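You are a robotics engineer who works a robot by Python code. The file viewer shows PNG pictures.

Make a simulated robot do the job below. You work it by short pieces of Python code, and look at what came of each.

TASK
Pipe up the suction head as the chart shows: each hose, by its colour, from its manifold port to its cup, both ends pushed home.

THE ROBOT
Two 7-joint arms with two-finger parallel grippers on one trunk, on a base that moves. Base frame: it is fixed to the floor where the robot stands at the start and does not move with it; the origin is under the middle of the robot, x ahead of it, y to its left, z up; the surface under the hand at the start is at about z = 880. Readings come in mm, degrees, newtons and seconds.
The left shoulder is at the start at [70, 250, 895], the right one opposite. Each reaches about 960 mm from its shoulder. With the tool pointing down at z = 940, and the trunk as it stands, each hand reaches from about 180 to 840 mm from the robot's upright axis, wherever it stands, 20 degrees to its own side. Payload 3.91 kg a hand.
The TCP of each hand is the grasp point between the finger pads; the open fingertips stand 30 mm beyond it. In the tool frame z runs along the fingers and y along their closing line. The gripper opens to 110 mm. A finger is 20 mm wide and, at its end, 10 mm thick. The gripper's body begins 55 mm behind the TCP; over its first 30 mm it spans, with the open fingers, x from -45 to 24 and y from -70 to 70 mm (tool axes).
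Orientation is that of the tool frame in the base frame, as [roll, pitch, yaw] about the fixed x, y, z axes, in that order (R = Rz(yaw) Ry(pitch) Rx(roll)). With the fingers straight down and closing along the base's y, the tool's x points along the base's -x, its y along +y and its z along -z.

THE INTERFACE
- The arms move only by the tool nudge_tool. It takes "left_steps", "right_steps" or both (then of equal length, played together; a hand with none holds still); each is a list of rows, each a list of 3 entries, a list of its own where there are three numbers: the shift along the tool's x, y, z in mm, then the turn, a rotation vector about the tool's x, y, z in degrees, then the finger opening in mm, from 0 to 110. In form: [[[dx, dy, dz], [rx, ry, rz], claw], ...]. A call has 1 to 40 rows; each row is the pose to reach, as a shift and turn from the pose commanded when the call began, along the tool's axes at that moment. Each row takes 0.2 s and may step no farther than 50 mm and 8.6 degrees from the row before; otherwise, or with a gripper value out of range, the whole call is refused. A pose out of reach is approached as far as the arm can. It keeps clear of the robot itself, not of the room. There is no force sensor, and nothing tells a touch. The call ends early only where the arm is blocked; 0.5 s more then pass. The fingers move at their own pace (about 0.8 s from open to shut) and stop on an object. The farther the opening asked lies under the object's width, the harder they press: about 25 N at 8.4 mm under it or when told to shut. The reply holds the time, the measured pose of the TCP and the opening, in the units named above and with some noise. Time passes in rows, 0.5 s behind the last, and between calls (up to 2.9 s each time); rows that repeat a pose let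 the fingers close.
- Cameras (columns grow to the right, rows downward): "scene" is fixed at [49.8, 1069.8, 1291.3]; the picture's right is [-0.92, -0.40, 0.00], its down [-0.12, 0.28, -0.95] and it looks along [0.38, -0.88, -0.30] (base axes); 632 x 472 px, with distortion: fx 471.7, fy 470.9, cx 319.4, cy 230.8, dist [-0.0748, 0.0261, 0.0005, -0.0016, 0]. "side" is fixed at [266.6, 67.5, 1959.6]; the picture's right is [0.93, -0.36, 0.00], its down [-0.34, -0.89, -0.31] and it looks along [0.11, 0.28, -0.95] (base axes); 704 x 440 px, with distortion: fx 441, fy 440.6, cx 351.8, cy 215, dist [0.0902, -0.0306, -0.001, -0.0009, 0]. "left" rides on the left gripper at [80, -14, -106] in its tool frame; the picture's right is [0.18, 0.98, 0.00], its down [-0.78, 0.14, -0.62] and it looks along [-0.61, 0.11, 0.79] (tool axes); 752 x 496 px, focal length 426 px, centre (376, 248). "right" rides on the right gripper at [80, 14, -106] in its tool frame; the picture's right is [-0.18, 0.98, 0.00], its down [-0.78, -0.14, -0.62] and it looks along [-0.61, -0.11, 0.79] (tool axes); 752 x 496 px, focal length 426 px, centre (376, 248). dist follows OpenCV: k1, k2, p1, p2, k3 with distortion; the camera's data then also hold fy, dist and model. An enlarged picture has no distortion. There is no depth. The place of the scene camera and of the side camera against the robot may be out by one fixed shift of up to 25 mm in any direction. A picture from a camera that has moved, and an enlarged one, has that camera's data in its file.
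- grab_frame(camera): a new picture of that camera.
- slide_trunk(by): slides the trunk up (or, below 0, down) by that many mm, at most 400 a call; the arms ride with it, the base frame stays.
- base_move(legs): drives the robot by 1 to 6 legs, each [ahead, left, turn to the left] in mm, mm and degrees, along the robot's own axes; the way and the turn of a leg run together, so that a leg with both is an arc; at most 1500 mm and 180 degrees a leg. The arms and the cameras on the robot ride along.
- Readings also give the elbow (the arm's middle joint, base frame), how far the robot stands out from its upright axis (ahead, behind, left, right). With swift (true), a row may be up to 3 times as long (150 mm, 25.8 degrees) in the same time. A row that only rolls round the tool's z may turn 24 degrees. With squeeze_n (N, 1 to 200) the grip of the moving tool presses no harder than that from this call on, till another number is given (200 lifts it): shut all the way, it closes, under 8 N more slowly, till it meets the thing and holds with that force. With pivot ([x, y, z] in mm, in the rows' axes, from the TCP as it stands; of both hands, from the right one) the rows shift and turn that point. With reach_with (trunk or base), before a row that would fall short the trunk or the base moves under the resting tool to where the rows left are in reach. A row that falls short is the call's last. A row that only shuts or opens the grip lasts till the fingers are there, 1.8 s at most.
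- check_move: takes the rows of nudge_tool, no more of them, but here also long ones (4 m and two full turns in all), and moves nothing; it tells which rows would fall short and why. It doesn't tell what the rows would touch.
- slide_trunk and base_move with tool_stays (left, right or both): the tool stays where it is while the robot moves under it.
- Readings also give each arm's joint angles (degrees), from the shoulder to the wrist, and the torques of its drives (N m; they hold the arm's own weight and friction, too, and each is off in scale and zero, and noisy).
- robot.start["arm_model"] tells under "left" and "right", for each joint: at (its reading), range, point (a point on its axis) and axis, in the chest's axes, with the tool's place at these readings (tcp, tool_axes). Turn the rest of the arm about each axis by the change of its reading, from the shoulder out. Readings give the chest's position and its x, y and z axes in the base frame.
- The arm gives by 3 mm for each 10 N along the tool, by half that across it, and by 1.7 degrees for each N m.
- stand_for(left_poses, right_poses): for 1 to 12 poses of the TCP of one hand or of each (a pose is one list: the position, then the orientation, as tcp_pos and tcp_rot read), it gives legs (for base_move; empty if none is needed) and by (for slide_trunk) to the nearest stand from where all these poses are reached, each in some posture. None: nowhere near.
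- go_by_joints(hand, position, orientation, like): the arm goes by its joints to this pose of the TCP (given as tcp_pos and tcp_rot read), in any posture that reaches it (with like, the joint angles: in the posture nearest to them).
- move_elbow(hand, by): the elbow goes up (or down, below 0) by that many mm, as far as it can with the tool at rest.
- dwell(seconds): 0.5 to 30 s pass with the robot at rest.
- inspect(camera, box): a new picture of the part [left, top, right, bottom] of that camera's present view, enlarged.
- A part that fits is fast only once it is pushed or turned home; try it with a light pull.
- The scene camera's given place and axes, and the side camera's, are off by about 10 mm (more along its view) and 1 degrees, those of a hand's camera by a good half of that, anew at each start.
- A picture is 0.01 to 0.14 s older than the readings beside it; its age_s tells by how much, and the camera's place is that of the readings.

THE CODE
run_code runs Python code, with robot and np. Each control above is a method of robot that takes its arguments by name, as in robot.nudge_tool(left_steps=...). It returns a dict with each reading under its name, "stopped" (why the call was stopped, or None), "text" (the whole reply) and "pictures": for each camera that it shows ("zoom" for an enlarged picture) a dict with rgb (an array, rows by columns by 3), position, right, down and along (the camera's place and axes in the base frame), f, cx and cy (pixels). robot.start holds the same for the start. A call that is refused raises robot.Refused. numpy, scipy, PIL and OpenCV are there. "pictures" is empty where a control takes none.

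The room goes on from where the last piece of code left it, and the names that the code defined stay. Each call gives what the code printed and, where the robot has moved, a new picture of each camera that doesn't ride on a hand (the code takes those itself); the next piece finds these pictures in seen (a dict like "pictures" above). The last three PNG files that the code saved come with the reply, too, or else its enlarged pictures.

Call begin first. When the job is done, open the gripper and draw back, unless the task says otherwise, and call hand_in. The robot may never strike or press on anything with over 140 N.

Request:
begin()

```text
The code runs in /workdir/runs/start0.
t: 0.0
left_tcp_pos: [404.9, 424.9, 1168.2]
left_tcp_rot: [-179.9, -0.1, 180.0]
left_finger_gap: 110.1
left_joint angles: [-0.2, 135.9, 31.5, 84.4, -41.3, 115.2, -160.3]
left_joint torques: [8.64, 13.15, 3.89, -4.81, 0.04, 0.11, -0.12]
left_elbow: [88.3, 520.4, 1187.5]
right_tcp_pos: [541.0, 10.1, 1206.2]
right_tcp_rot: [-180.0, 0.0, -180.0]
right_finger_gap: 109.9
right_joint angles: [147.4, -3.2, -118.9, 41.9, -29.8, 115.0, -136.3]
right_joint torques: [20.22, 7.22, 2.35, -6.93, -0.13, 0.32, 0.03]
right_elbow: [290.0, -208.7, 1223.5]
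trunk travel left (down, up): [-330.0, 610.0]
robot x, y, heading: [3.1, -3.0, 0.2]
stands out: [598.0, 290.0, 606.0, 313.0]
chest position: [2.2, 1.1, 895.2]
chest axes: [[1.0, 0.0, -0.0028], [0.0, 1.0, -0.0016], [0.0028, 0.0016, 1.0]]
at 0 s; pictures: scene, side
```

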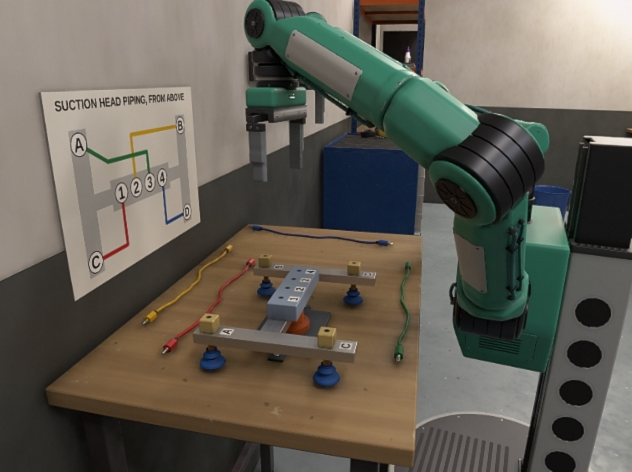

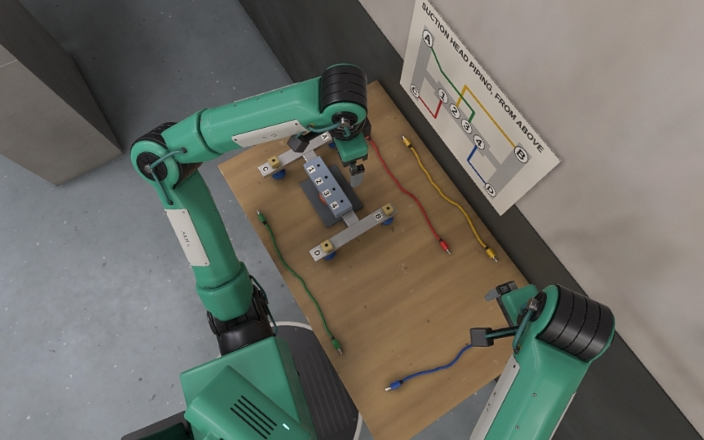

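```python
import numpy as np, cv2
from PIL import Image
print(robot.start.keys())
print(robot.start['arm_model'])
def save(p,name): Image.fromarray(p['rgb']).save(name)
r=robot.inspect(camera='scene',box=[30,80,220,310]); save(r['pictures']['zoom'],'chart.png')
r=robot.grab_frame(camera='left'); save(r['pictures']['left'],'l.png'); print({k:v for k,v in r['pictures']['left'].items() if k!='rgb'})
r=robot.grab_frame(camera='right'); save(r['pictures']['right'],'r.png')
print(r['text'])
```

```text
dict_keys(['stopped', 'text', 't', 'left_tcp_pos', 'left_tcp_rot', 'left_finger_gap', 'left_joint angles', 'left_joint torques', 'left_elbow', 'right_tcp_pos', 'right_tcp_rot', 'right_finger_gap', 'right_joint angles', 'right_joint torques', 'right_elbow', 'trunk travel left (down, up)', 'robot x, y, heading', 'stands out', 'chest position', 'chest axes', 'pictures', 'arm_model'])
{'left': {'at': [-0.24, 135.93, 31.46, 84.4, -41.26, 115.25, -160.3], 'range': [[-66.0, 170.0], [-23.0, 147.0], [-147.0, 147.0], [2.0, 144.0], [-164.0, 164.0], [-115.0, 115.0], [-172.0, 172.0]], 'point': [[67.5, 173.0, 0.8], [67.5, 248.6, 0.9], [67.6, 331.9, 87.3], [84.9, 518.8, 296.0], [183.9, 497.1, 360.5], [397.6, 420.1, 468.6], [397.9, 420.2, 413.6]], 'axis': [[0.0, -1.0, -0.0016], [1.0, 0.0, -0.0013], [-0.0009, -0.6943, -0.7197], [0.521, 0.6139, -0.593], [-0.8495, 0.306, -0.4297], [0.3374, 0.9414, 0.0034], [-0.0044, -0.002, 1.0]], 'slides': [False, False, False, False, False, False, False], 'tcp': [398.5, 420.5, 278.6], 'tool_axes': [[-1.0, 0.0003, -0.0044], [0.0003, 1.0, 0.002], [0.0044, 0.002, -1.0]]}, 'right': {'at': [147.4, -3.17, -118.88, 41.88, -29.81, 115.02, -136.35], 'range': [[-66.0, 170.0], [-23.0, 147.0], [-147.0, 147.0], [2.0, 144.0], [-164.0, 164.0], [-115.0, 115.0], [-172.0, 172.0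]], 'point': [[67.5, -175.8, 0.2], [67.5, -251.4, 0.1], [131.8, -245.0, 101.2], [289.3, -212.4, 331.3], [368.2, -150.8, 397.7], [532.6, 6.2, 505.4], [532.9, 6.4, 450.4]], 'axis': [[0.0, -1.0, -0.0016], [0.844, 0.0009, -0.5364], [0.5356, 0.0539, 0.8428], [-0.7533, 0.4815, 0.4479], [0.6535, 0.6241, 0.4282], [-0.6901, 0.7237, -0.0015], [0.0052, 0.0029, -1.0]], 'slides': [False, False, False, False, False, False, False], 'tcp': [533.6, 6.8, 315.4], 'tool_axes': [[-1.0, 0.0002, -0.0052], [0.0002, 1.0, 0.0029], [0.0052, 0.0029, -1.0]]}}
{'position': array([ 325.5,  410. , 1275.1]), 'right': array([-0.1773,  0.9842, -0.0017]), 'down': array([0.7773, 0.1411, 0.6132]), 'along': array([ 0.6038,  0.1073, -0.79  ]), 'f': 426.5, 'cx': 376.0, 'cy': 248.0, 'age_s': 0.117}
taken
at 0 s; pictures: chart.png, l.png, r.png
```

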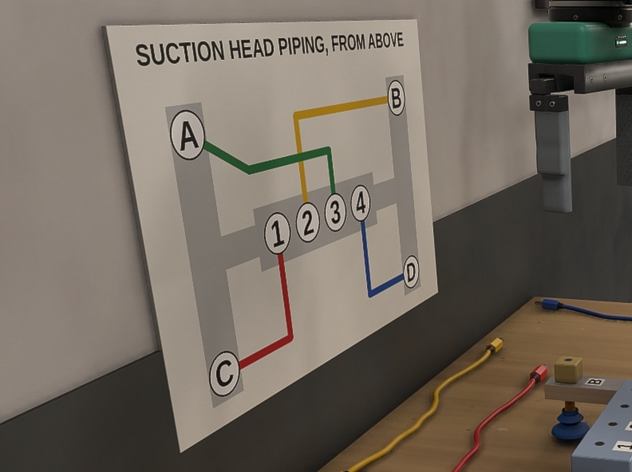

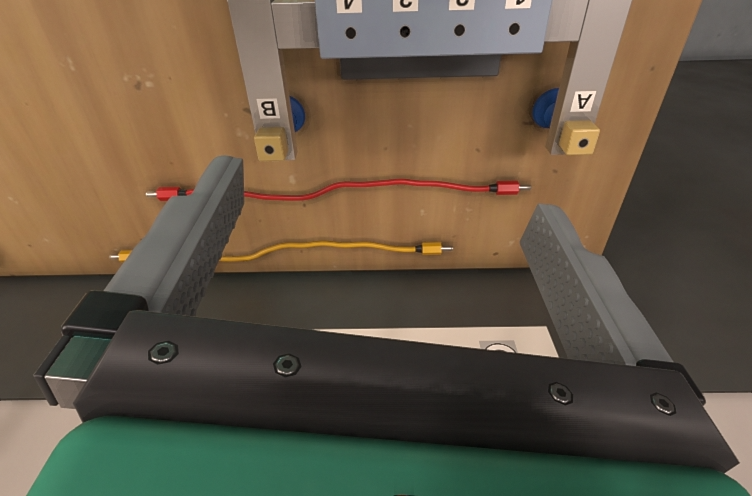

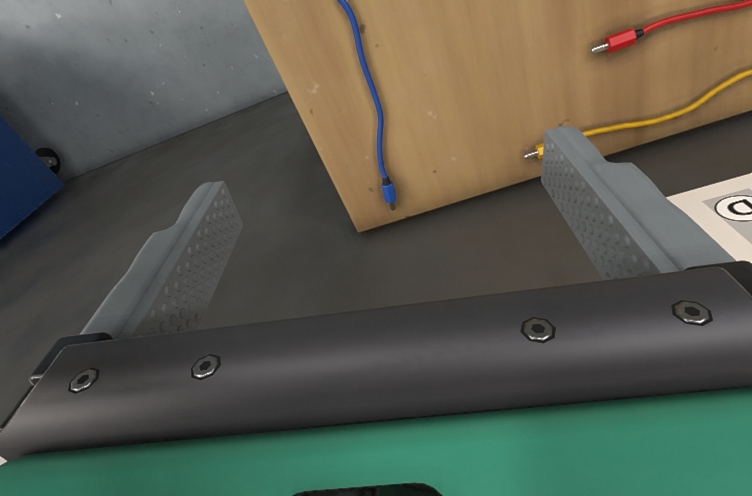

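```python
r=robot.inspect(camera='scene',box=[180,230,400,400]); save(r['pictures']['zoom'],'a.png')
r=robot.inspect(camera='side',box=[240,120,420,280]); save(r['pictures']['zoom'],'b.png')
r=robot.inspect(camera='left',box=[470,100,620,220]); save(r['pictures']['zoom'],'c.png')
print({k:v for k,v in r['pictures']['zoom'].items() if k!='rgb'})
print({k:v for k,v in robot.start['pictures']['side'].items() if k!='rgb'})
```

```text
{'position': array([ 325.5,  410. , 1275.1]), 'right': array([-0.1773,  0.9842, -0.0017]), 'down': array([0.7773, 0.1411, 0.6132]), 'along': array([ 0.6038,  0.1073, -0.79  ]), 'f': 1762.8, 'cx': -322.5, 'cy': 611.7, 'age_s': 0.117}
{'position': array([ 266.6,   67.5, 1959.6]), 'right': array([ 0.9327, -0.3607,  0.    ]), 'down': array([-0.3435, -0.8881, -0.3055]), 'along': array([ 0.1102,  0.285 , -0.9522]), 'f': 441.0, 'cx': 351.8, 'cy': 215.0, 'fy': 440.6, 'dist': array([ 0.0902, -0.0306, -0.001 , -0.0009,  0.    ]), 'model': 'radial', 'age_s': 0.131}
at 0 s; pictures: a.png, b.png, c.png
```

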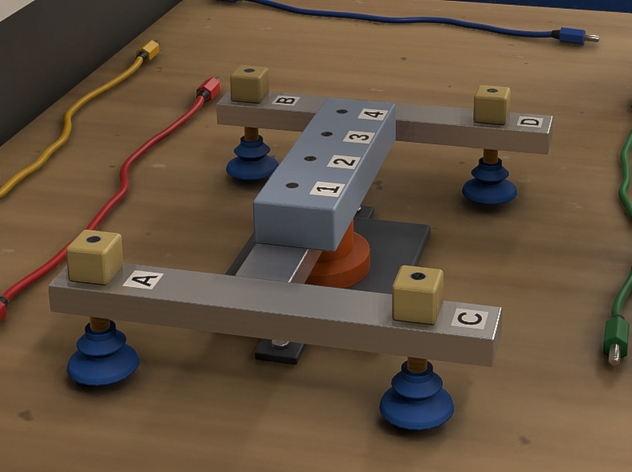

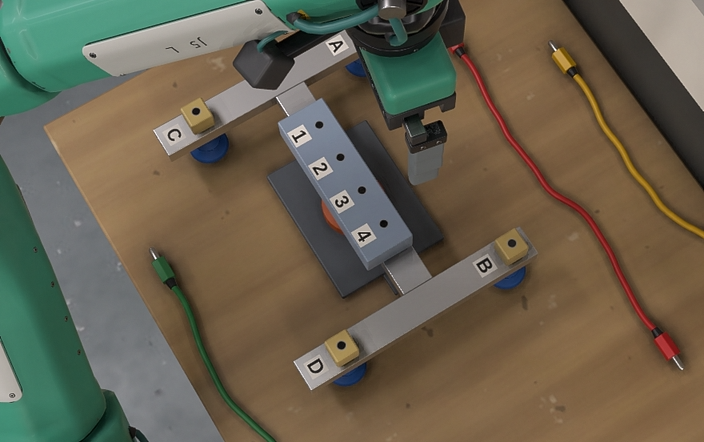

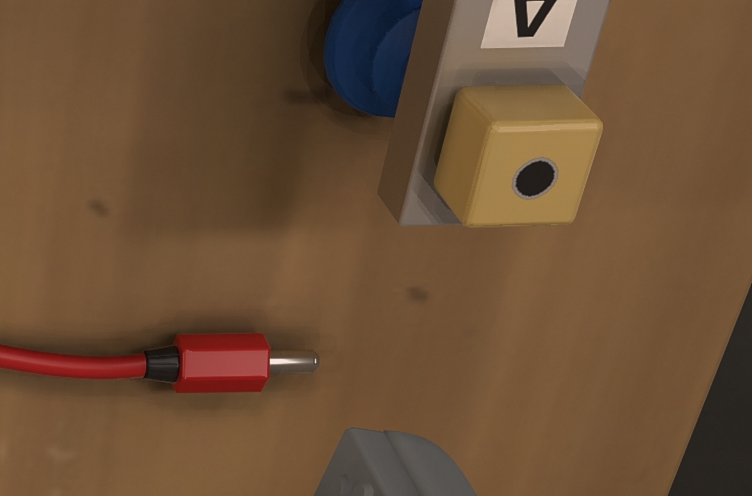

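```python
from scipy.spatial.transform import Rotation as Rot
from scipy.optimize import least_squares
np.set_printoptions(precision=2,suppress=True,linewidth=160)
def ray(p,uv):
    fx=p['f']; fy=p.get('fy',fx)
    if 'dist' in p:
        K=np.array([[fx,0,p['cx']],[0,fy,p['cy']],[0,0,1]])
        x,y=cv2.undistortPoints(np.array([[uv]],float),K,np.array(p['dist'],float))[0,0]
    else:
        x=(uv[0]-p['cx'])/fx; y=(uv[1]-p['cy'])/fy
    d=p['right']*x+p['down']*y+p['along']
    return np.array(p['position'],float), d/np.linalg.norm(d)
def onz(p,uv,z):
    o,d=ray(p,uv); return o+d*(z-o[2])/d[2]
def tri(obs):
    A=np.zeros((3,3));b=np.zeros(3)
    rs=[ray(p,uv) for p,uv in obs]
    for o,d in rs:
        M=np.eye(3)-np.outer(d,d);A+=M;b+=M@o
    X=np.linalg.solve(A,b)
    return X,np.array([np.linalg.norm(np.cross(X-o,d)) for o,d in rs])
L0=robot.grab_frame(camera='left'); print(L0.keys()); L0=L0['pictures']['left']
R0=robot.grab_frame(camera='right')['pictures']['right']
S=robot.start['pictures']['side']; C=robot.start['pictures']['scene']
def zs(u,v): return (240+u*180/704,120+v*160/442)
def zc(u,v): return (180+u*220/632,230+v*170/472)
print('B',tri([(L0,(269,150)),(S,(371,208.3)),(C,(265,256))]))
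print('1',tri([(L0,(514,29)),(S,(313,166))]))
for n,uv in dict(red1=(507,188),red2=(168,193),yel1=(431,248),yel2=(122,256)).items(): print(n,onz(L0,uv,886))
for n,uv in dict(red2=(444,246),yel1=(407,141),yel2=(490,254),g1=(262,216),g2=(337,346),b1=(394,385)).items(): print(n,onz(S,uv,886))
for n,uv in dict(red2=(621,41),yel2=(545,151),b2=(389,193),corner=(359,232)).items(): print(n,onz(R0,uv,886))
for n,uv in dict(c1=(218,166),c2=(377,81),c3=(377,438)).items(): print(n,onz(S,uv,880))
```

```text
dict_keys(['stopped', 'text', 'taken', 'pictures'])
B (array([450.88, 361.96, 991.67]), array([16.07, 24.93, 12.59]))
1 (array([ 337.96,  458.35, 1107.49]), array([10.81, 10.81]))
red1 [520.76 582.96 886.  ]
red2 [589.92 234.83 886.  ]
yel1 [611.55 525.33 886.  ]
yel2 [687.82 171.69 886.  ]
red2 [575.81 230.21 886.  ]
yel1 [604.93 530.42 886.  ]
yel2 [672.3  171.47 886.  ]
g1 [176.78 468.7  886.  ]
g2 [243.7  103.29 886.  ]
b1 [334.43 -20.7  886.  ]
red2 [590.75 231.23 886.  ]
yel2 [690.17 169.39 886.  ]
b2 [711.94  -3.96 886.  ]
corner [760.03 -49.07 886.  ]
c1 [111.24 644.67 880.  ]
c2 [601.29 735.53 880.  ]
c3 [ 258.85 -105.01  880.  ]
at 0 s; pictures: none, as the robot has not moved
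```

```python
last=dict(robot.start)
def upd(r):
    global last
    for k,v in r.items():
        if k!='pictures': last[k]=v
    if r.get('stopped'): print('STOPPED:',r['stopped'])
    return r
def RM(rpy): return Rot.from_euler('xyz',rpy,degrees=True).as_matrix()
def RPY(R): return Rot.from_matrix(R).as_euler('xyz',degrees=True)
def pose(h): return np.array(last[h+'_tcp_pos'],float), RM(last[h+'_tcp_rot'])
P=[];Q=[]
for i in range(8):
    r=upd(robot.dwell(seconds=0.5)); P.append(r['left_tcp_pos']+r['left_tcp_rot']) if isinstance(r['left_tcp_pos'],list) else P.append(np.r_[r['left_tcp_pos'],r['left_tcp_rot']])
    Q.append(r['left_joint torques'])
print(np.array(P)); print(np.array(Q)); print(r['text'])
for i in range(3):
    p=robot.grab_frame(camera='left')['pictures']['left']; print(p['position'],p['along'].tolist())
```

```text
[[ 404.8  424.4 1168.  -179.9   -0.1  180. ]
 [ 405.   425.1 1167.9 -179.9   -0.1  180. ]
 [ 405.   425.2 1167.9 -179.9   -0.1  180. ]
 [ 405.   425.2 1167.9 -179.9   -0.1  180. ]
 [ 405.   425.2 1167.9 -179.9   -0.1  180. ]
 [ 405.   425.1 1167.9 -179.9   -0.1  180. ]
 [ 405.   425.1 1167.9 -179.9   -0.1  180. ]
 [ 405.   425.1 1167.9 -179.9   -0.1  180. ]]
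[[ 8.61 12.8   4.13 -5.    0.08  0.01 -0.09]
 [ 8.23 11.9   4.1  -4.67 -0.03  0.1  -0.15]
 [ 8.48 12.06  4.31 -5.13  0.04  0.01 -0.09]
 [ 8.66 12.71  4.06 -5.03  0.01  0.03 -0.1 ]
 [ 8.63 12.68  4.24 -4.45  0.04  0.07 -0.13]
 [ 8.74 12.89  3.89 -4.84 -0.02  0.11 -0.08]
 [ 8.49 12.81  3.95 -5.    0.05  0.12 -0.11]
 [ 8.32 12.64  4.12 -5.01 -0.01  0.07 -0.04]]
t: 4.1
left_tcp_pos: [405.0, 425.1, 1167.9]
left_tcp_rot: [-179.9, -0.1, 180.0]
left_finger_gap: 110.1
left_joint angles: [-0.3, 135.9, 31.4, 84.4, -41.2, 115.3, -160.3]
left_joint torques: [8.32, 12.64, 4.12, -5.01, -0.01, 0.07, -0.04]
left_elbow: [88.3, 520.4, 1187.5]
right_tcp_pos: [540.9, 9.7, 1206.5]
right_tcp_rot: [-179.9, -0.1, -180.0]
right_finger_gap: 109.9
right_joint angles: [147.4, -3.2, -118.9, 41.8, -29.8, 115.2, -136.4]
right_joint torques: [19.82, 7.13, 2.72, -6.87, -0.13, 0.28, 0.11]
right_elbow: [290.0, -208.7, 1223.5]
trunk travel left (down, up): [-330.0, 610.0]
robot x, y, heading: [3.1, -3.0, 0.2]
stands out: [598.0, 290.0, 606.0, 313.0]
chest position: [2.2, 1.1, 895.2]
chest axes: [[1.0, 0.0, -0.0028], [0.0, 1.0, -0.0016], [0.0028, 0.0016, 1.0]]
[ 325.7  410.3 1274.8] [0.6029, 0.1065, -0.7907]
[ 325.7  410.3 1274.8] [0.6029, 0.1065, -0.7907]
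[ 325.7  410.3 1274.8] [0.6029, 0.1065, -0.7907]
at 4 s; pictures: scene, side
```

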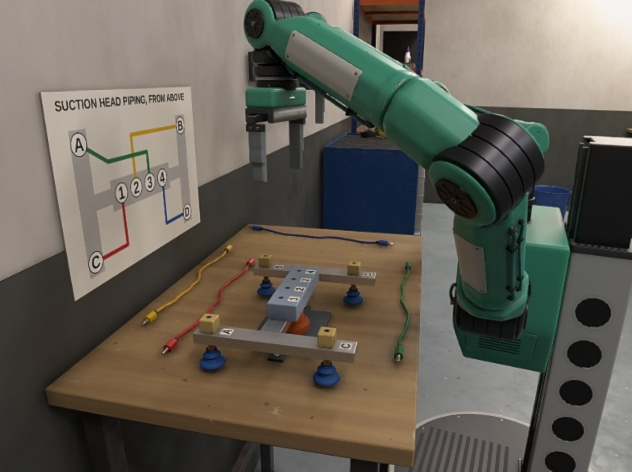

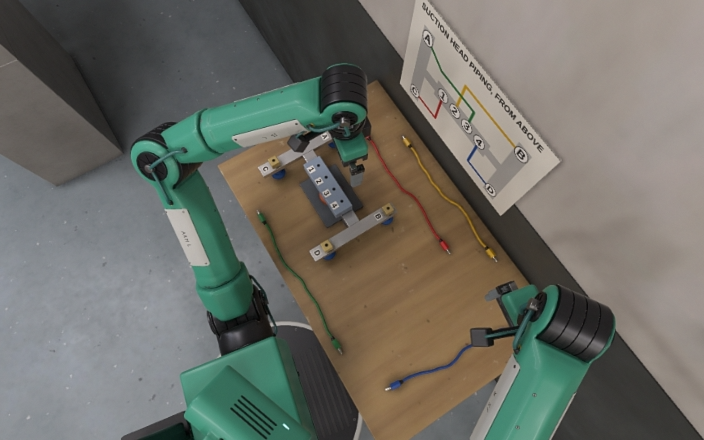

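```python
def rows_to(h,way,gap=None,step=35,astep=6.5):
    # way: list of (pos,R) in base frame
    p0,R0_=pose(h); rows=[]; pp,Rp=p0,R0_
    if gap is None: gap=GAP[h]
    for p1,R1 in way:
        p1=np.array(p1,float)
        rv=Rot.from_matrix(Rp.T@R1).as_rotvec()
        n=int(max(1,np.ceil(np.linalg.norm(p1-pp)/step),np.ceil(np.degrees(np.linalg.norm(rv))/astep)))
        for i in range(1,n+1):
            s=i/n; p=pp+(p1-pp)*s; R=Rp@Rot.from_rotvec(rv*s).as_matrix()
            rows.append([(R0_.T@(p-p0)).tolist(),Rot.from_matrix(R0_.T@R).as_rotvec(degrees=True).tolist(),float(gap)])
        pp,Rp=p1,R1
    return rows
GAP={'left':110,'right':110}
def move(h,pos,R=None,gap=None,step=35,astep=6.5,verbose=True,**kw):
    if R is None: R=pose(h)[1]
    if gap is not None: GAP[h]=gap
    for it in range(6):
        rows=rows_to(h,[(pos,R)],None,step,astep)
        r=upd(robot.nudge_tool(**{h+'_steps':rows[:40]},**kw))
        if len(rows)<=40 or r['stopped']: break
    p,Rm=pose(h)
    e=np.array(pos)-p; ea=Rot.from_matrix(R@Rm.T).as_rotvec(degrees=True)
    if verbose or np.linalg.norm(e)>3: print(h,'at',p,'err',e,ea,'gap',last[h+'_finger_gap'],'q',np.round(last[h+'_joint angles']))
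    return r
def check(h,way):
    rows=rows_to(h,way,None,1e4,170)
    return robot.check_move(**{h+'_steps':rows})['text']
def grab(h,name=None,box=None):
    if box is None: p=robot.grab_frame(camera=h)['pictures'][h]
    else: p=robot.inspect(camera=h,box=[int(round(b)) for b in box])['pictures']['zoom']
    if h in('left','right'): p['tcp']=pose(h); p['hand']=h
    if name: save(p,name)
    return p
def Rz(a): return Rot.from_euler('z',a,degrees=True).as_matrix()
def Ry(a): return Rot.from_euler('y',a,degrees=True).as_matrix()
def Rx(a): return Rot.from_euler('x',a,degrees=True).as_matrix()
DOWN=np.diag([-1.,1,-1])
def TR(yaw,tilt=0): # tilt>0: fingers point forward (along yaw direction)
    return Rz(yaw)@Ry(-tilt)@DOWN
print(TR(0,30))
views=[]
print(check('left',[([340,450,1150],TR(0,-25))]))
move('left',[340,450,1150],TR(0,-20))
views.append(grab('left','a.png'))
```

```text
[[-0.87  0.    0.5 ]
 [ 0.    1.    0.  ]
 [-0.5   0.   -0.87]]
left hand would fall short: row 1 (row 1: joint 2, 6, 7 at its end (1 is at the shoulder); short by 45.0 mm and 15.0 degrees; the last pose is in reach with the trunk moved by 100.0 mm; with reach_with the robot looks for a place from which the rows are in reach)
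left at [ 370.5  435.9 1158.7] err [-30.5  14.1  -8.7] [ 0.01 10.2   0.1 ] gap 110.1 q [   7.  146.   12.   86.  -31.  116. -172.]
at 6 s; pictures: scene, side, a.png
```

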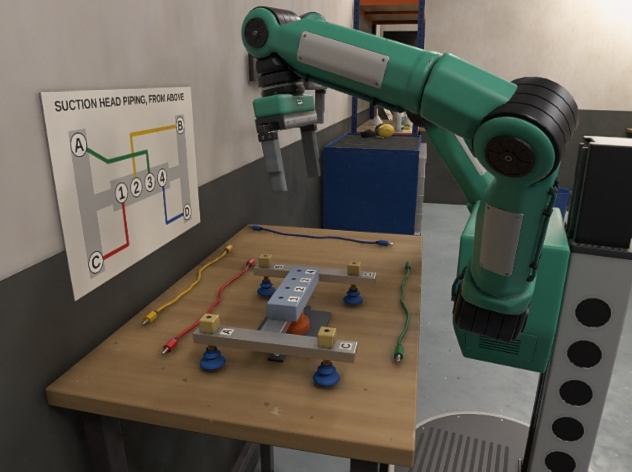

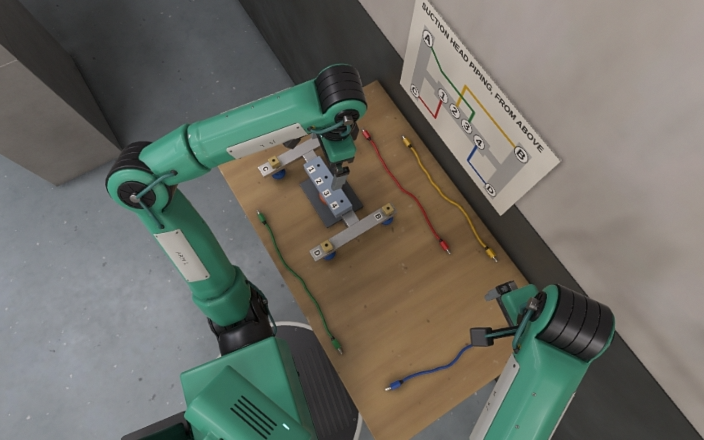

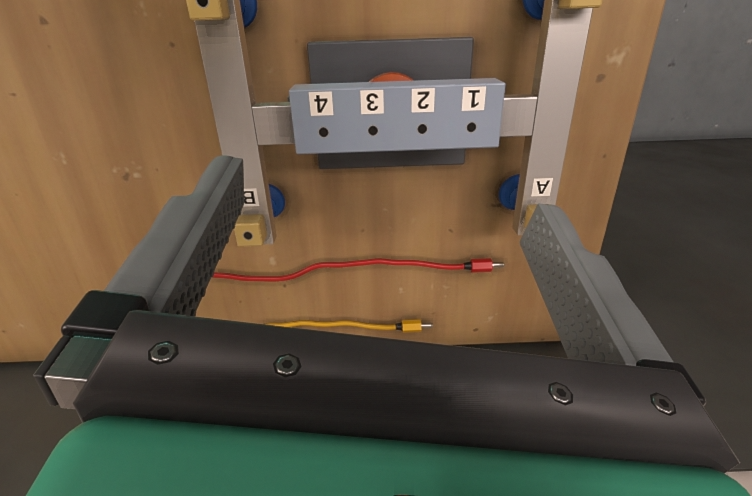

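```python
AM=robot.start['arm_model']
def chest():
    return np.array(last['chest position'],float), np.array(last['chest axes'],float).T
def fk_c(h,q,full=False):
    m=AM[h]; R=np.eye(3); t=np.zeros(3); pts=[]; axs=[]
    for i in range(7):
        a=np.array(m['axis'][i]); a=a/np.linalg.norm(a); p=np.array(m['point'][i])
        pts.append(R@p+t); axs.append(R@a)
        Ri=cv2.Rodrigues(a*np.radians(q[i]-m['at'][i]))[0]
        t=t+R@(p-Ri@p); R=R@Ri
    P=R@np.array(m['tcp'])+t; RR=R@np.array(m['tool_axes']).T
    return (P,RR,np.array(pts),np.array(axs)) if full else (P,RR)
def fk(h,q,ch=None):
    c,Rc=ch or chest(); P,R,pts,axs=fk_c(h,q,True)
    return Rc@P+c,Rc@R,pts@Rc.T+c,axs@Rc.T
print(fk('left',last['left_joint angles'])[:3],pose('left'))
r=upd(robot.slide_trunk(by=250)); print(r['text'])
```

```text
(array([ 367.42,  431.93, 1160.71]), array([[-0.99, -0.  , -0.17],
       [-0.  ,  1.  ,  0.  ],
       [ 0.17,  0.  , -0.99]]), array([[  69.5 ,  173.7 ,  892.97],
       [  69.5 ,  249.3 ,  892.95],
       [  57.97,  315.66,  992.28],
       [  50.27,  467.25, 1228.4 ],
       [ 159.76,  463.47, 1277.7 ],
       [ 399.16,  431.5 , 1348.04],
       [ 390.01,  431.61, 1293.81]])) (array([ 370.5,  435.9, 1158.7]), array([[-0.99,  0.  , -0.17],
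       [ 0.  ,  1.  ,  0.  ],
       [ 0.17,  0.  , -0.99]]))
t: 9.3
left_tcp_pos: [372.2, 436.5, 1409.4]
left_tcp_rot: [180.0, -9.8, 179.9]
left_finger_gap: 110.1
left_joint angles: [6.7, 146.7, 11.0, 86.1, -31.0, 115.5, -172.3]
left_joint torques: [7.4, 11.42, 3.03, -6.54, 0.15, 0.28, -0.16]
left_elbow: [51.7, 467.6, 1481.8]
right_tcp_pos: [542.2, 11.3, 1454.9]
right_tcp_rot: [-179.9, -0.1, -180.0]
right_finger_gap: 109.9
right_joint angles: [147.3, -3.2, -118.8, 41.7, -29.9, 115.2, -136.3]
right_joint torques: [20.42, 7.21, 2.59, -7.02, -0.12, 0.41, 0.06]
right_elbow: [293.2, -210.4, 1475.1]
trunk travel left (down, up): [-580.0, 360.0]
robot x, y, heading: [3.1, -3.0, 0.2]
stands out: [599.0, 290.0, 545.0, 313.0]
chest position: [4.2, 1.3, 1143.0]
chest axes: [[1.0, 0.0, -0.0029], [0.0, 1.0, -0.0017], [0.0029, 0.0017, 1.0]]
at 9 s; pictures: scene, side
```

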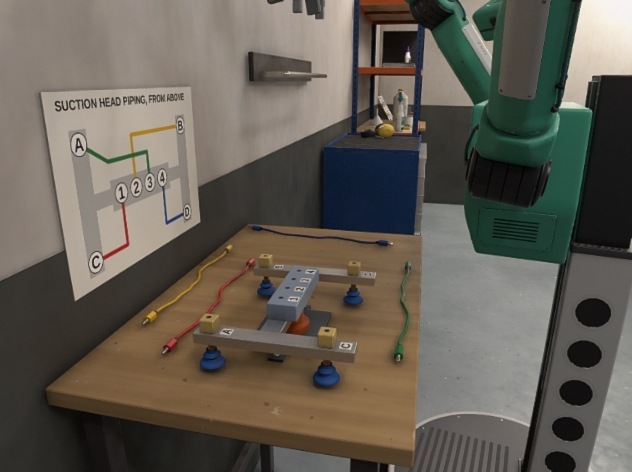

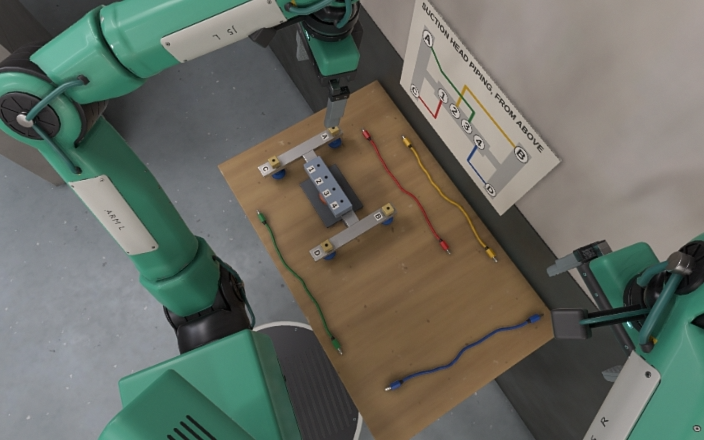

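```python
SIDE0=grab('side','s0.png',[200,60,580,440])
print(check('left',[([330,450,1200],TR(10,-25))]))
move('left',[330,450,1200],TR(10,-25))
views.append(grab('left','a.png'))
```

```text
every row is in reach
left at [ 327.9  447.4 1199.7] err [2.1 2.6 0.3] [ 0.27  0.05 -0.23] gap 110.1 q [  10.  129.    0.  114.  -38.  107. -150.]
at 11 s; pictures: scene, side, s0.png, a.png
```

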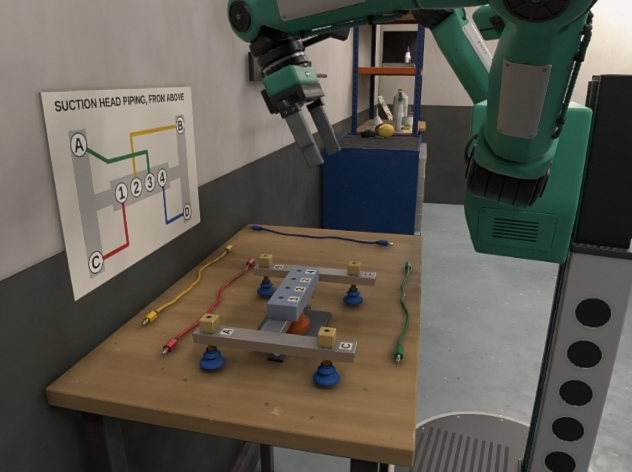

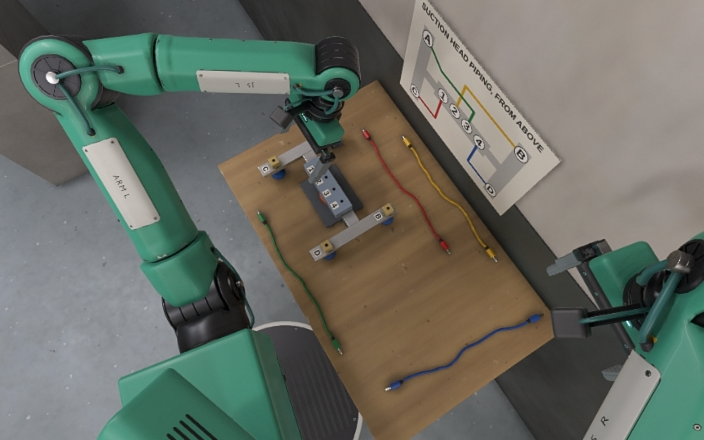

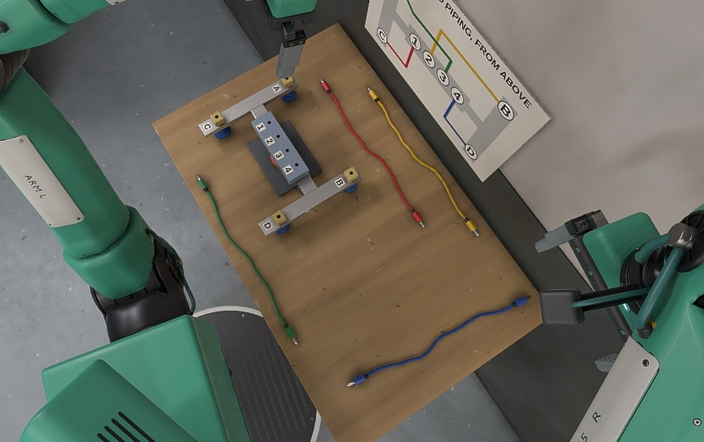

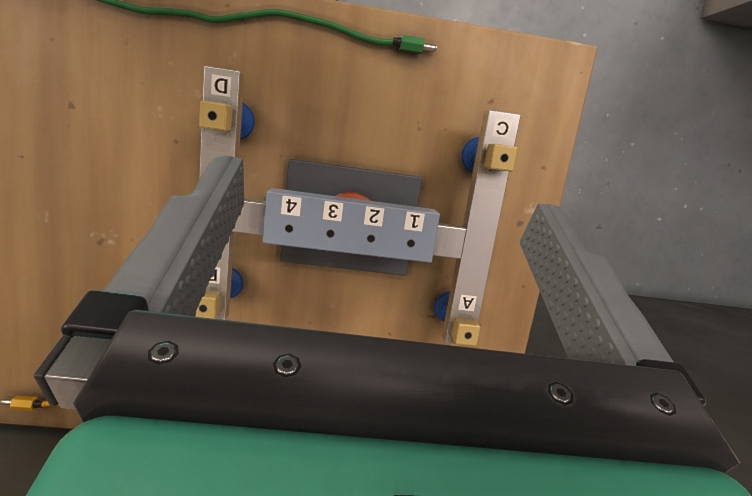

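```python
v0,v1=views
H={}
for n,a,b in [('1',(471,127),(411,243)),('2',(422,129),(371,238)),('3',(373,130),(330,233)),('4',(323,132),(289,229)),('B',(247,236),(203,307)),('D',(202,2),(212,115))]:
    X,e=tri([(v0,a),(v1,b)]); H[n]=X; print(n,X,e)
print(tri([(L0,(514,29)),(v1,(411,243))]),tri([(L0,(583,143)),(v1,(468,335))]))
H['A']=tri([(L0,(583,143)),(v1,(468,335))])[0]
H['C']=onz(v1,(504,158),H['A'][2]); print(H)
def proj(p,X):
    d=np.array(X)-p['position']; z=d@p['along']
    return np.array([p['cx']+p['f']*(d@p['right'])/z,p['cy']+p['f']*(d@p['down'])/z])
poses=[([350,440,1100],TR(0,-15)),([320,440,1080],TR(10,10)),([360,430,1100],TR(45,-10)),([350,450,1100],TR(-35,-10)),([340,430,1090],TR(-70,-5)),([330,440,1130],TR(0,-35))]
print(check('left',poses))
```

```text
1 [362.39 510.24 967.22] [1.94 1.94]
2 [366.03 472.67 985.82] [1.99 1.99]
3 [ 367.26  438.59 1010.9 ] [1.51 1.51]
4 [ 367.27  410.13 1039.28] [1.26 1.26]
B [ 441.1   369.79 1035.42] [0.23 0.23]
D [316.12 322.54 967.57] [2.39 2.39]
(array([369.52, 520.64, 926.31]), array([2.54, 2.54])) (array([438.39, 605.29, 940.15]), array([3.02, 3.02]))
{'1': array([362.39, 510.24, 967.22]), '2': array([366.03, 472.67, 985.82]), '3': array([ 367.26,  438.59, 1010.9 ]), '4': array([ 367.27,  410.13, 1039.28]), 'B': array([ 441.1 ,  369.79, 1035.42]), 'D': array([316.12, 322.54, 967.57]), 'A': array([438.39, 605.29, 940.15]), 'C': array([262.66, 570.15, 940.15])}
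left hand would fall short: row 5, 6 (row 5: joint 6, 7 at its end (1 is at the shoulder); short by 22.0 mm and 36.0 degrees; another posture of the arm reaches the last pose; with reach_with the robot looks for a place from which the rows are in reach)
at 11 s; pictures: scene, side
```

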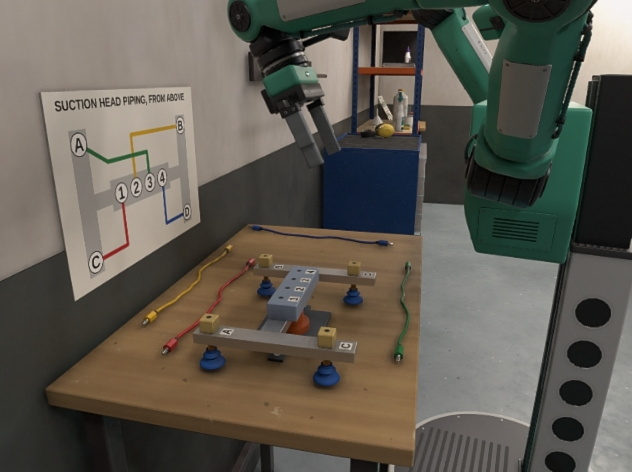

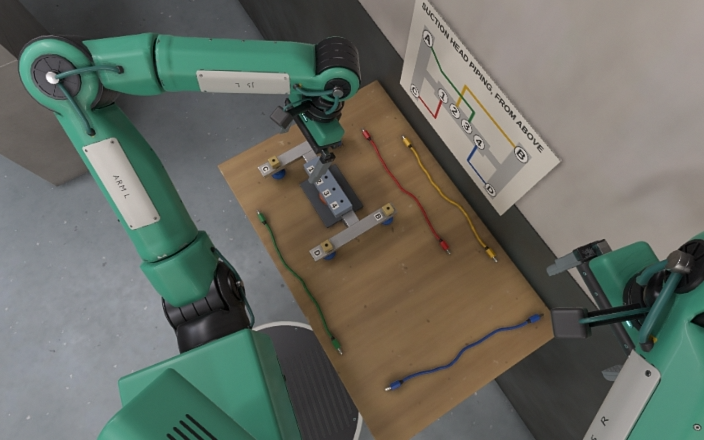

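```python
for n,b in [('1',(411,243)),('2',(371,238)),('3',(330,233)),('4',(289,229)),('B',(203,307)),('D',(212,115)),('A',(468,335)),('C',(504,158))]:
    H[n]=onz(v1,b,970)
print(H)
poses=[([350,440,1120],TR(0,-15)),([280,440,1100],TR(10,10)),([340,400,1110],TR(50,-5)),([330,430,1120],TR(85,-10)),([330,480,1110],TR(-25,-10)),([350,440,1130],TR(10,-35))]
print(check('left',poses))
for p,R in poses:
    move('left',p,R); upd(robot.dwell(seconds=0.5)); views.append(grab('left'))
def mosaic(ps,name,cols=3,scale=0.66):
    ims=[cv2.resize(p['rgb'] if isinstance(p,dict) else p,None,fx=scale,fy=scale,interpolation=cv2.INTER_AREA) for p in ps]
    while len(ims)%cols: ims.append(np.zeros_like(ims[0]))
    Image.fromarray(np.vstack([np.hstack(ims[i:i+cols]) for i in range(0,len(ims),cols)])).save(name)
def mark(p,pts):
    im=p['rgb'].copy()
    for n,X in pts.items():
        u=proj(p,X); cv2.drawMarker(im,(int(round(u[0])),int(round(u[1]))),(255,0,255),cv2.MARKER_CROSS,10,1)
    return im
mosaic([mark(p,H) for p in views[2:]],'a.png')
```

```text
{'1': array([360.05, 510.07, 970.  ]), '2': array([367.02, 475.46, 970.  ]), '3': array([374.14, 440.71, 970.  ]), '4': array([381.94, 406.88, 970.  ]), 'B': array([471.92, 356.81, 970.  ]), 'D': array([313.66, 323.51, 970.  ]), 'A': array([425.04, 591.56, 970.  ]), 'C': array([265.7 , 559.38, 970.  ])}
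every row is in reach
left at [ 350.5  439.8 1121.2] err [-0.5  0.2 -1.2] [-0.1   0.2   0.13] gap 110.1 q [   8.  122.   -0.  122.  -52.   94. -153.]
left at [ 280.7  441.4 1099.9] err [-0.7 -1.4  0.1] [-0.21  0.06 -0.13] gap 110.1 q [  48.  128.  -32.  142.  -64.   76. -144.]
left at [ 339.8  399.5 1107.2] err [0.2 0.5 2.8] [ 0.08 -0.06  0.2 ] gap 110.1 q [  16.  128.   -7.  131.  -50.   76. -103.]
left at [ 329.9  428.2 1122.2] err [ 0.1  1.8 -2.2] [ 0.02  0.2  -0.13] gap 110.1 q [ 24. 132. -19. 128. -43.  74. -80.]
left at [ 330.4  478.3 1109.4] err [-0.4  1.7  0.6] [ 0.23 -0.22 -0.05] gap 110.1 q [  33.  103.  -13.  126.  -68.  110. -172.]
left at [ 349.5  439.  1129.8] err [0.5 1.  0.2] [-0.08 -0.01 -0.14] gap 110.1 q [  -6.  123.    6.  113.  -40.  106. -146.]
at 27 s; pictures: scene, side, a.png
```

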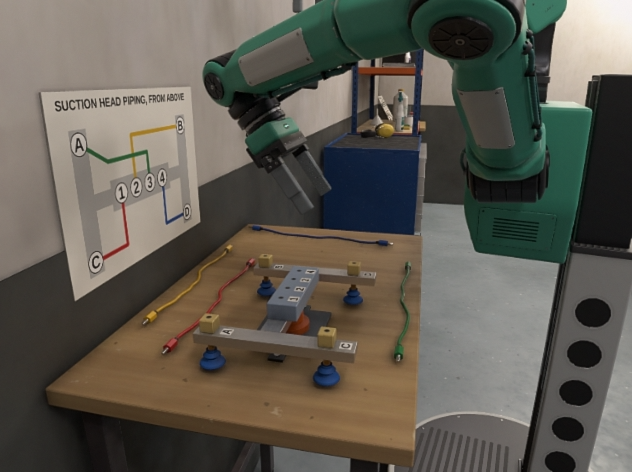

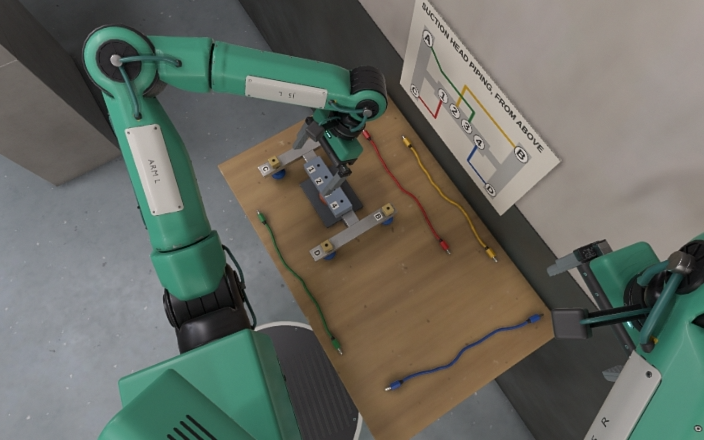

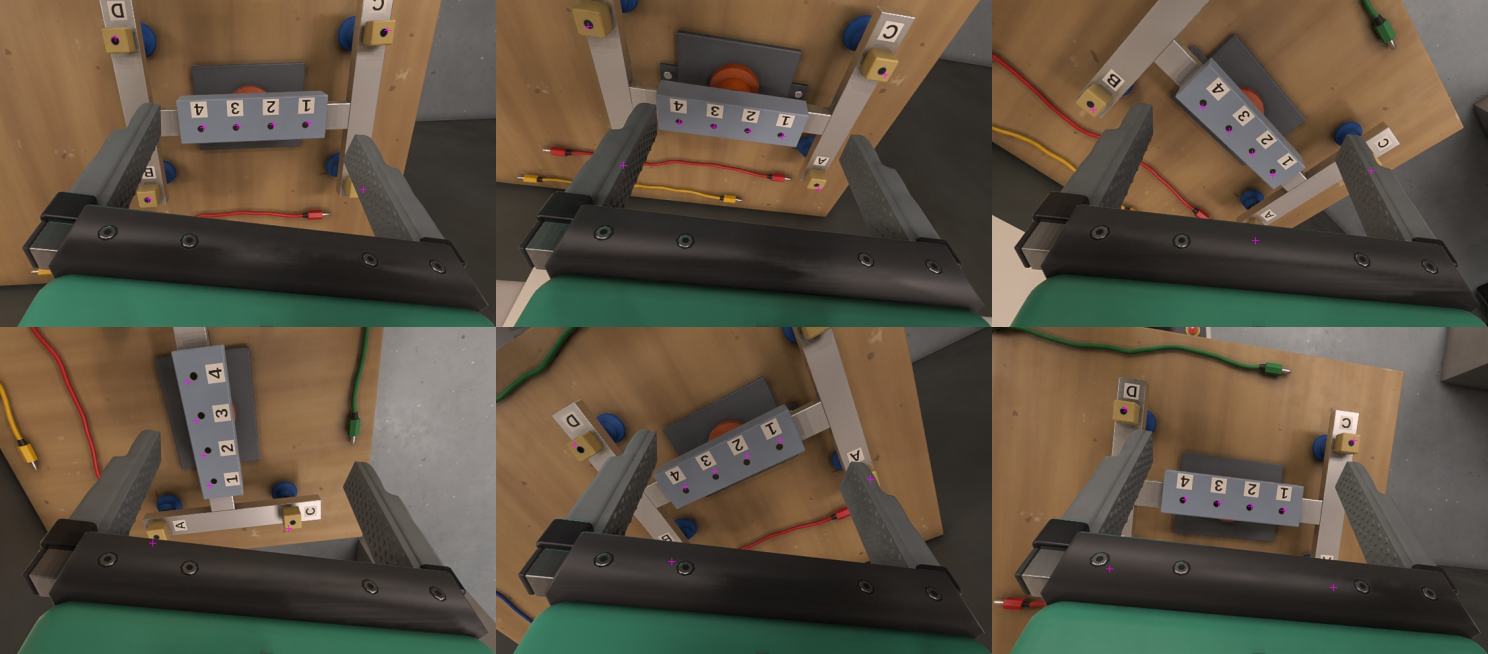

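```python
def findhole(p,uv,rad=22):
    g=p['rgb'].astype(float).max(2)
    u,v=int(round(uv[0])),int(round(uv[1])); Hh,W=g.shape
    if not(5<u<W-5 and 5<v<Hh-5): return None
    x0,y0=max(0,u-rad),max(0,v-rad); w=g[y0:v+rad,x0:u+rad]
    bg=np.median(w); lo=np.percentile(w,0.5)
    if bg<85 or lo>70: return None
    m=(w<(bg+lo)/2).astype(np.uint8)
    n,lab,st,cen=cv2.connectedComponentsWithStats(m)
    best=None
    for i in range(1,n):
        x,y,ww,hh,a=st[i]
        if a<20 or x==0 or y==0 or x+ww>=w.shape[1] or y+hh>=w.shape[0]: continue
        if a/(ww*hh)<0.6 or max(ww,hh)>2*min(ww,hh): continue
        d=np.linalg.norm(cen[i]+[x0,y0]-uv)
        if best is None or d<best[0]: best=(d,i)
    if best is None: return None
    mm=cv2.dilate((lab==best[1]).astype(np.uint8),np.ones((3,3),np.uint8))
    wt=np.clip((bg*0.85-w)/(bg*0.85-lo*1.2),0,1)*mm
    yy,xx=np.mgrid[:w.shape[0],:w.shape[1]]
    return np.array([(wt*xx).sum()/wt.sum()+x0,(wt*yy).sum()/wt.sum()+y0]),wt.sum()
def camtool(p):
    P,R=p['tcp']; return R.T@(p['position']-P), R.T@np.c_[p['right'],p['down'],p['along']]
for p in views: print(camtool(p)[0],camtool(p)[1].ravel().round(4).tolist())
obs=[]
for i,p in enumerate(views):
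    for n,X in H.items():
        f=findhole(p,proj(p,X))
        if f is not None: obs.append((i,n,f[0])); 
print(len(obs))
ct=np.mean([camtool(p)[0] for p in views],0); cR=Rot.from_matrix([camtool(p)[1] for p in views]).mean().as_matrix()
names=list(H)
def res(x,sep=False):
    t=ct+x[:3]; Rc=cR@Rot.from_rotvec(x[3:6],degrees=True).as_matrix(); f=426.5*(1+x[6]/100)
    Xs=x[7:].reshape(-1,3); out=[]
    for i,n,uv in obs:
        P,R=views[i]['tcp']; d=Rc.T@(R.T@(Xs[names.index(n)]-P)-t)
        out+=list(np.array([376,248])+f*d[:2]/d[2]-uv)
    if sep: return np.array(out).reshape(-1,2)
    return np.r_[out,x[:3]/10,x[3:6]/1,x[6]/0.5]
x0=np.r_[np.zeros(7),np.concatenate([H[n] for n in names])]
s=least_squares(res,x0,loss='soft_l1'); print(s.x[:7]); print(dict(zip(names,s.x[7:].reshape(-1,3))))
for o,e in zip(obs,res(s.x,True)): print(o[0],o[1],o[2],e)
```

```text
[  80.15  -15.31 -105.8 ] [0.1792, -0.7747, -0.6064, 0.9838, 0.1406, 0.1111, -0.0008, -0.6166, 0.7874]
[  80.66  -13.71 -106.09] [0.1785, -0.7758, -0.6053, 0.984, 0.1396, 0.111, -0.0016, -0.6153, 0.7882]
[  81.41  -14.22 -104.6 ] [0.1791, -0.7753, -0.6057, 0.9839, 0.1424, 0.1086, 0.0021, -0.6154, 0.7882]
[  81.39  -13.48 -104.54] [0.1786, -0.7759, -0.6051, 0.984, 0.1413, 0.1093, 0.0007, -0.6148, 0.7886]
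[  80.2   -14.59 -106.59] [0.1781, -0.7746, -0.6069, 0.9841, 0.1401, 0.1099, -0.0002, -0.6168, 0.7872]
[  80.37  -13.84 -105.42] [0.1801, -0.7747, -0.6062, 0.9836, 0.1408, 0.1125, -0.0017, -0.6166, 0.7873]
[  80.71  -14.67 -104.74] [0.1793, -0.7742, -0.607, 0.9838, 0.1418, 0.1098, 0.0011, -0.617, 0.7871]
[  79.8   -14.1  -107.13] [0.1766, -0.7757, -0.6059, 0.9843, 0.1393, 0.1087, 0.0001, -0.6156, 0.788]
47
[ 6.04 -5.74 -3.5  -0.67 -0.37  0.16  0.02]
{'1': array([363.53, 503.09, 969.99]), '2': array([370.5 , 468.05, 970.07]), '3': array([377.46, 433.08, 970.1 ]), '4': array([384.43, 398.07, 970.13]), 'B': array([480.79, 345.51, 963.28]), 'D': array([315.87, 312.15, 963.67]), 'A': array([432.69, 588.64, 963.64]), 'C': array([267.12, 555.48, 963.88])}
0 1 [470.99 126.79] [-1.83  0.62]
0 2 [421.83 128.46] [-1.85  0.6 ]
0 3 [372.53 130.14] [-1.78  0.57]
0 4 [323.1  131.79] [-1.73  0.58]
0 B [247.48 235.19] [-1.15 -0.09]
1 1 [410.41 242.94] [0.29 0.02]
1 2 [370.54 238.09] [ 0.32 -0.07]
1 3 [329.93 233.14] [ 0.4  -0.15]
1 4 [288.57 228.12] [ 0.42 -0.25]
1 D [211.83 115.19] [ 0.18 -0.1 ]
1 A [467.69 335.13] [-0.21  0.02]
1 C [503.94 157.46] [0.13 0.2 ]
2 1 [462.14 188.75] [ 0.33 -0.63]
2 2 [409.71 190.78] [ 0.49 -0.56]
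2 3 [357.08 192.82] [ 0.56 -0.51]
2 4 [303.98 194.9 ] [ 0.69 -0.48]
2 B [222.78 302.79] [ 1.24 -1.24]
2 D [173.97  61.37] [0.34 0.23]
2 C [580.95  49.14] [-0.34 -0.63]
3 1 [430.73 204.17] [0.55 0.34]
3 2 [380.52 197.6 ] [0.55 0.24]
3 3 [329.24 190.82] [0.57 0.18]
3 4 [276.65 183.87] [0.67 0.12]
3 D [139.66  36.4 ] [ 0.41 -0.07]
3 A [485.36 280.11] [0.19 0.02]
3 C [584.35 107.18] [0.36 0.52]
4 1 [424.84 259.22] [-0.64  1.39]
4 2 [393.26 228.17] [-0.71  1.32]
4 3 [358.38 193.8 ] [-0.81  1.26]
4 4 [319.5  155.46] [-0.91  1.24]
4 B [148.66 157.63] [-0.61  0.58]
5 1 [323.68 233.22] [ 0.44 -1.33]
5 2 [314.65 186.47] [ 0.5  -1.26]
5 3 [304.51 133.84] [ 0.56 -1.14]
5 4 [292.98  74.07] [ 0.63 -1.03]
5 C [443.21 295.86] [ 0.11 -1.59]
6 1 [429.01 181.24] [-0.77 -1.  ]
6 2 [379.48 204.35] [-0.82 -0.75]
6 3 [332.39 226.44] [-0.88 -0.64]
6 4 [287.39 247.5 ] [-0.89 -0.51]
6 D [127.7  185.54] [-1.49 -0.19]
7 1 [438.44 278.58] [0.6 0.6]
7 2 [389.7  273.19] [0.55 0.57]
7 3 [339.77 267.64] [0.52 0.57]
7 4 [288.6  261.97] [0.41 0.55]
7 D [198.78 127.05] [-0.5   0.46]
7 C [543.9  175.37] [0.35 0.46]
at 27 s; pictures: none, as the robot has not moved
```

```python
def basepose(p,mode):
    if mode=='tcp': return p['tcp']
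    Rc=np.c_[p['right'],p['down'],p['along']]; Rc=Rot.from_matrix(Rc).as_matrix()
    R=Rc@cR.T; return p['position']-R@ct,R
for mode in ['tcp','cam']:
    BP=[basepose(p,mode) for p in views]
    def res(x,sep=False):
        t=ct+x[:3]; Rc=cR@Rot.from_rotvec(x[3:6],degrees=True).as_matrix(); f=426.5*(1+x[6]/100)
        Xs=x[7:].reshape(-1,3); out=[]
        for i,n,uv in obs:
            P,R=BP[i]; d=Rc.T@(R.T@(Xs[names.index(n)]-P)-t)
            out+=list(np.array([376,248])+f*d[:2]/d[2]-uv)
        if sep: return np.array(out).reshape(-1,2)
        return np.r_[out,x[:3]/10,x[3:6]/1,x[6]/0.5]
    s=least_squares(res,x0,loss='soft_l1'); print(mode,s.x[:7],res(s.x,True).std()); print(dict(zip(names,s.x[7:].reshape(-1,3))))
    e=res(s.x,True); ii=np.array([o[0] for o in obs]); print(np.array([e[ii==i].mean(0) for i in range(len(views))]))
```

```text
tcp [ 6.04 -5.74 -3.5  -0.67 -0.37  0.16  0.02] 0.759507918938784
{'1': array([363.53, 503.09, 969.99]), '2': array([370.5 , 468.05, 970.07]), '3': array([377.46, 433.08, 970.1 ]), '4': array([384.43, 398.07, 970.13]), 'B': array([480.79, 345.51, 963.28]), 'D': array([315.87, 312.15, 963.67]), 'A': array([432.69, 588.64, 963.64]), 'C': array([267.12, 555.48, 963.88])}
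[[-1.67  0.46]
 [ 0.22 -0.05]
 [ 0.47 -0.55]
 [ 0.47  0.2 ]
 [-0.74  1.16]
 [ 0.45 -1.27]
 [-0.97 -0.62]
 [ 0.32  0.54]]
cam [ 8.54 -2.25 -1.68 -0.77 -0.94 -0.21  0.12] 0.7109322346037616
{'1': array([362.43, 504.05, 965.54]), '2': array([369.6 , 468.78, 965.63]), '3': array([376.77, 433.47, 965.72]), '4': array([383.94, 398.04, 965.9 ]), 'B': array([480.71, 344.99, 961.94]), 'D': array([314.79, 311.05, 959.97]), 'A': array([432.05, 590.26, 958.13]), 'C': array([264.72, 555.72, 960.13])}
[[-0.4   0.01]
 [-0.17  0.18]
 [ 0.51  1.59]
 [ 0.    0.27]
 [ 0.17 -0.35]
 [-0.15 -0.49]
 [-0.84 -1.31]
 [ 0.42 -0.25]]
at 27 s; pictures: none, as the robot has not moved
```

```python
O=np.array([374,450.6,0]); YAW=11.3
U=Rz(YAW)@[0,1,0]; W=Rz(YAW)@[1,0,0]
def hw(X): d=np.array(X)-O; return np.array([d@W,d@U,d[2]])   # head frame (w,u,z)
def bw(w,u,z): return O+W*w+U*u+np.array([0,0,z])
for a,b in [((74,299),(400,84)),((201,221),(501,214)),((189,87),(560,166)),((47,389),(377,81))]:
    X,e=tri([(C,a),(S,b)]); print(X,hw(X),e)
print(check('left',[([450,380,1130],TR(60,-10)),(bw(150,-170,1080),TR(101,-20))]))
move('left',[450,380,1130],TR(60,-10)); move('left',bw(150,-170,1080),TR(101,-20))
p=grab('left','a.png')
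```

```text
[622.44 642.71 989.15] [281.27 139.71 989.15] [4.78 4.78]
[699.6  237.43 992.23] [ 277.52 -272.84  992.23] [2.31 2.31]
[ 703.53  231.4  1281.43] [ 280.19 -279.52 1281.43] [8.66 8.66]
[598.67 727.73 896.57] [274.61 227.73 896.57] [2.96 2.96]
every row is in reach
left at [ 450.7  382.1 1129.6] err [-0.7 -2.1  0.4] [ 0.12 -0.19  0.12] gap 110.1 q [  -8.  134.    8.  113.  -39.   74. -100.]
left at [ 554.5  310.7 1080.1] err [-0.1   2.59 -0.1 ] [ 0.08  0.11 -0.03] gap 110.1 q [-29. 134.  23. 106. -37.  57. -58.]
at 31 s; pictures: scene, side, a.png
```

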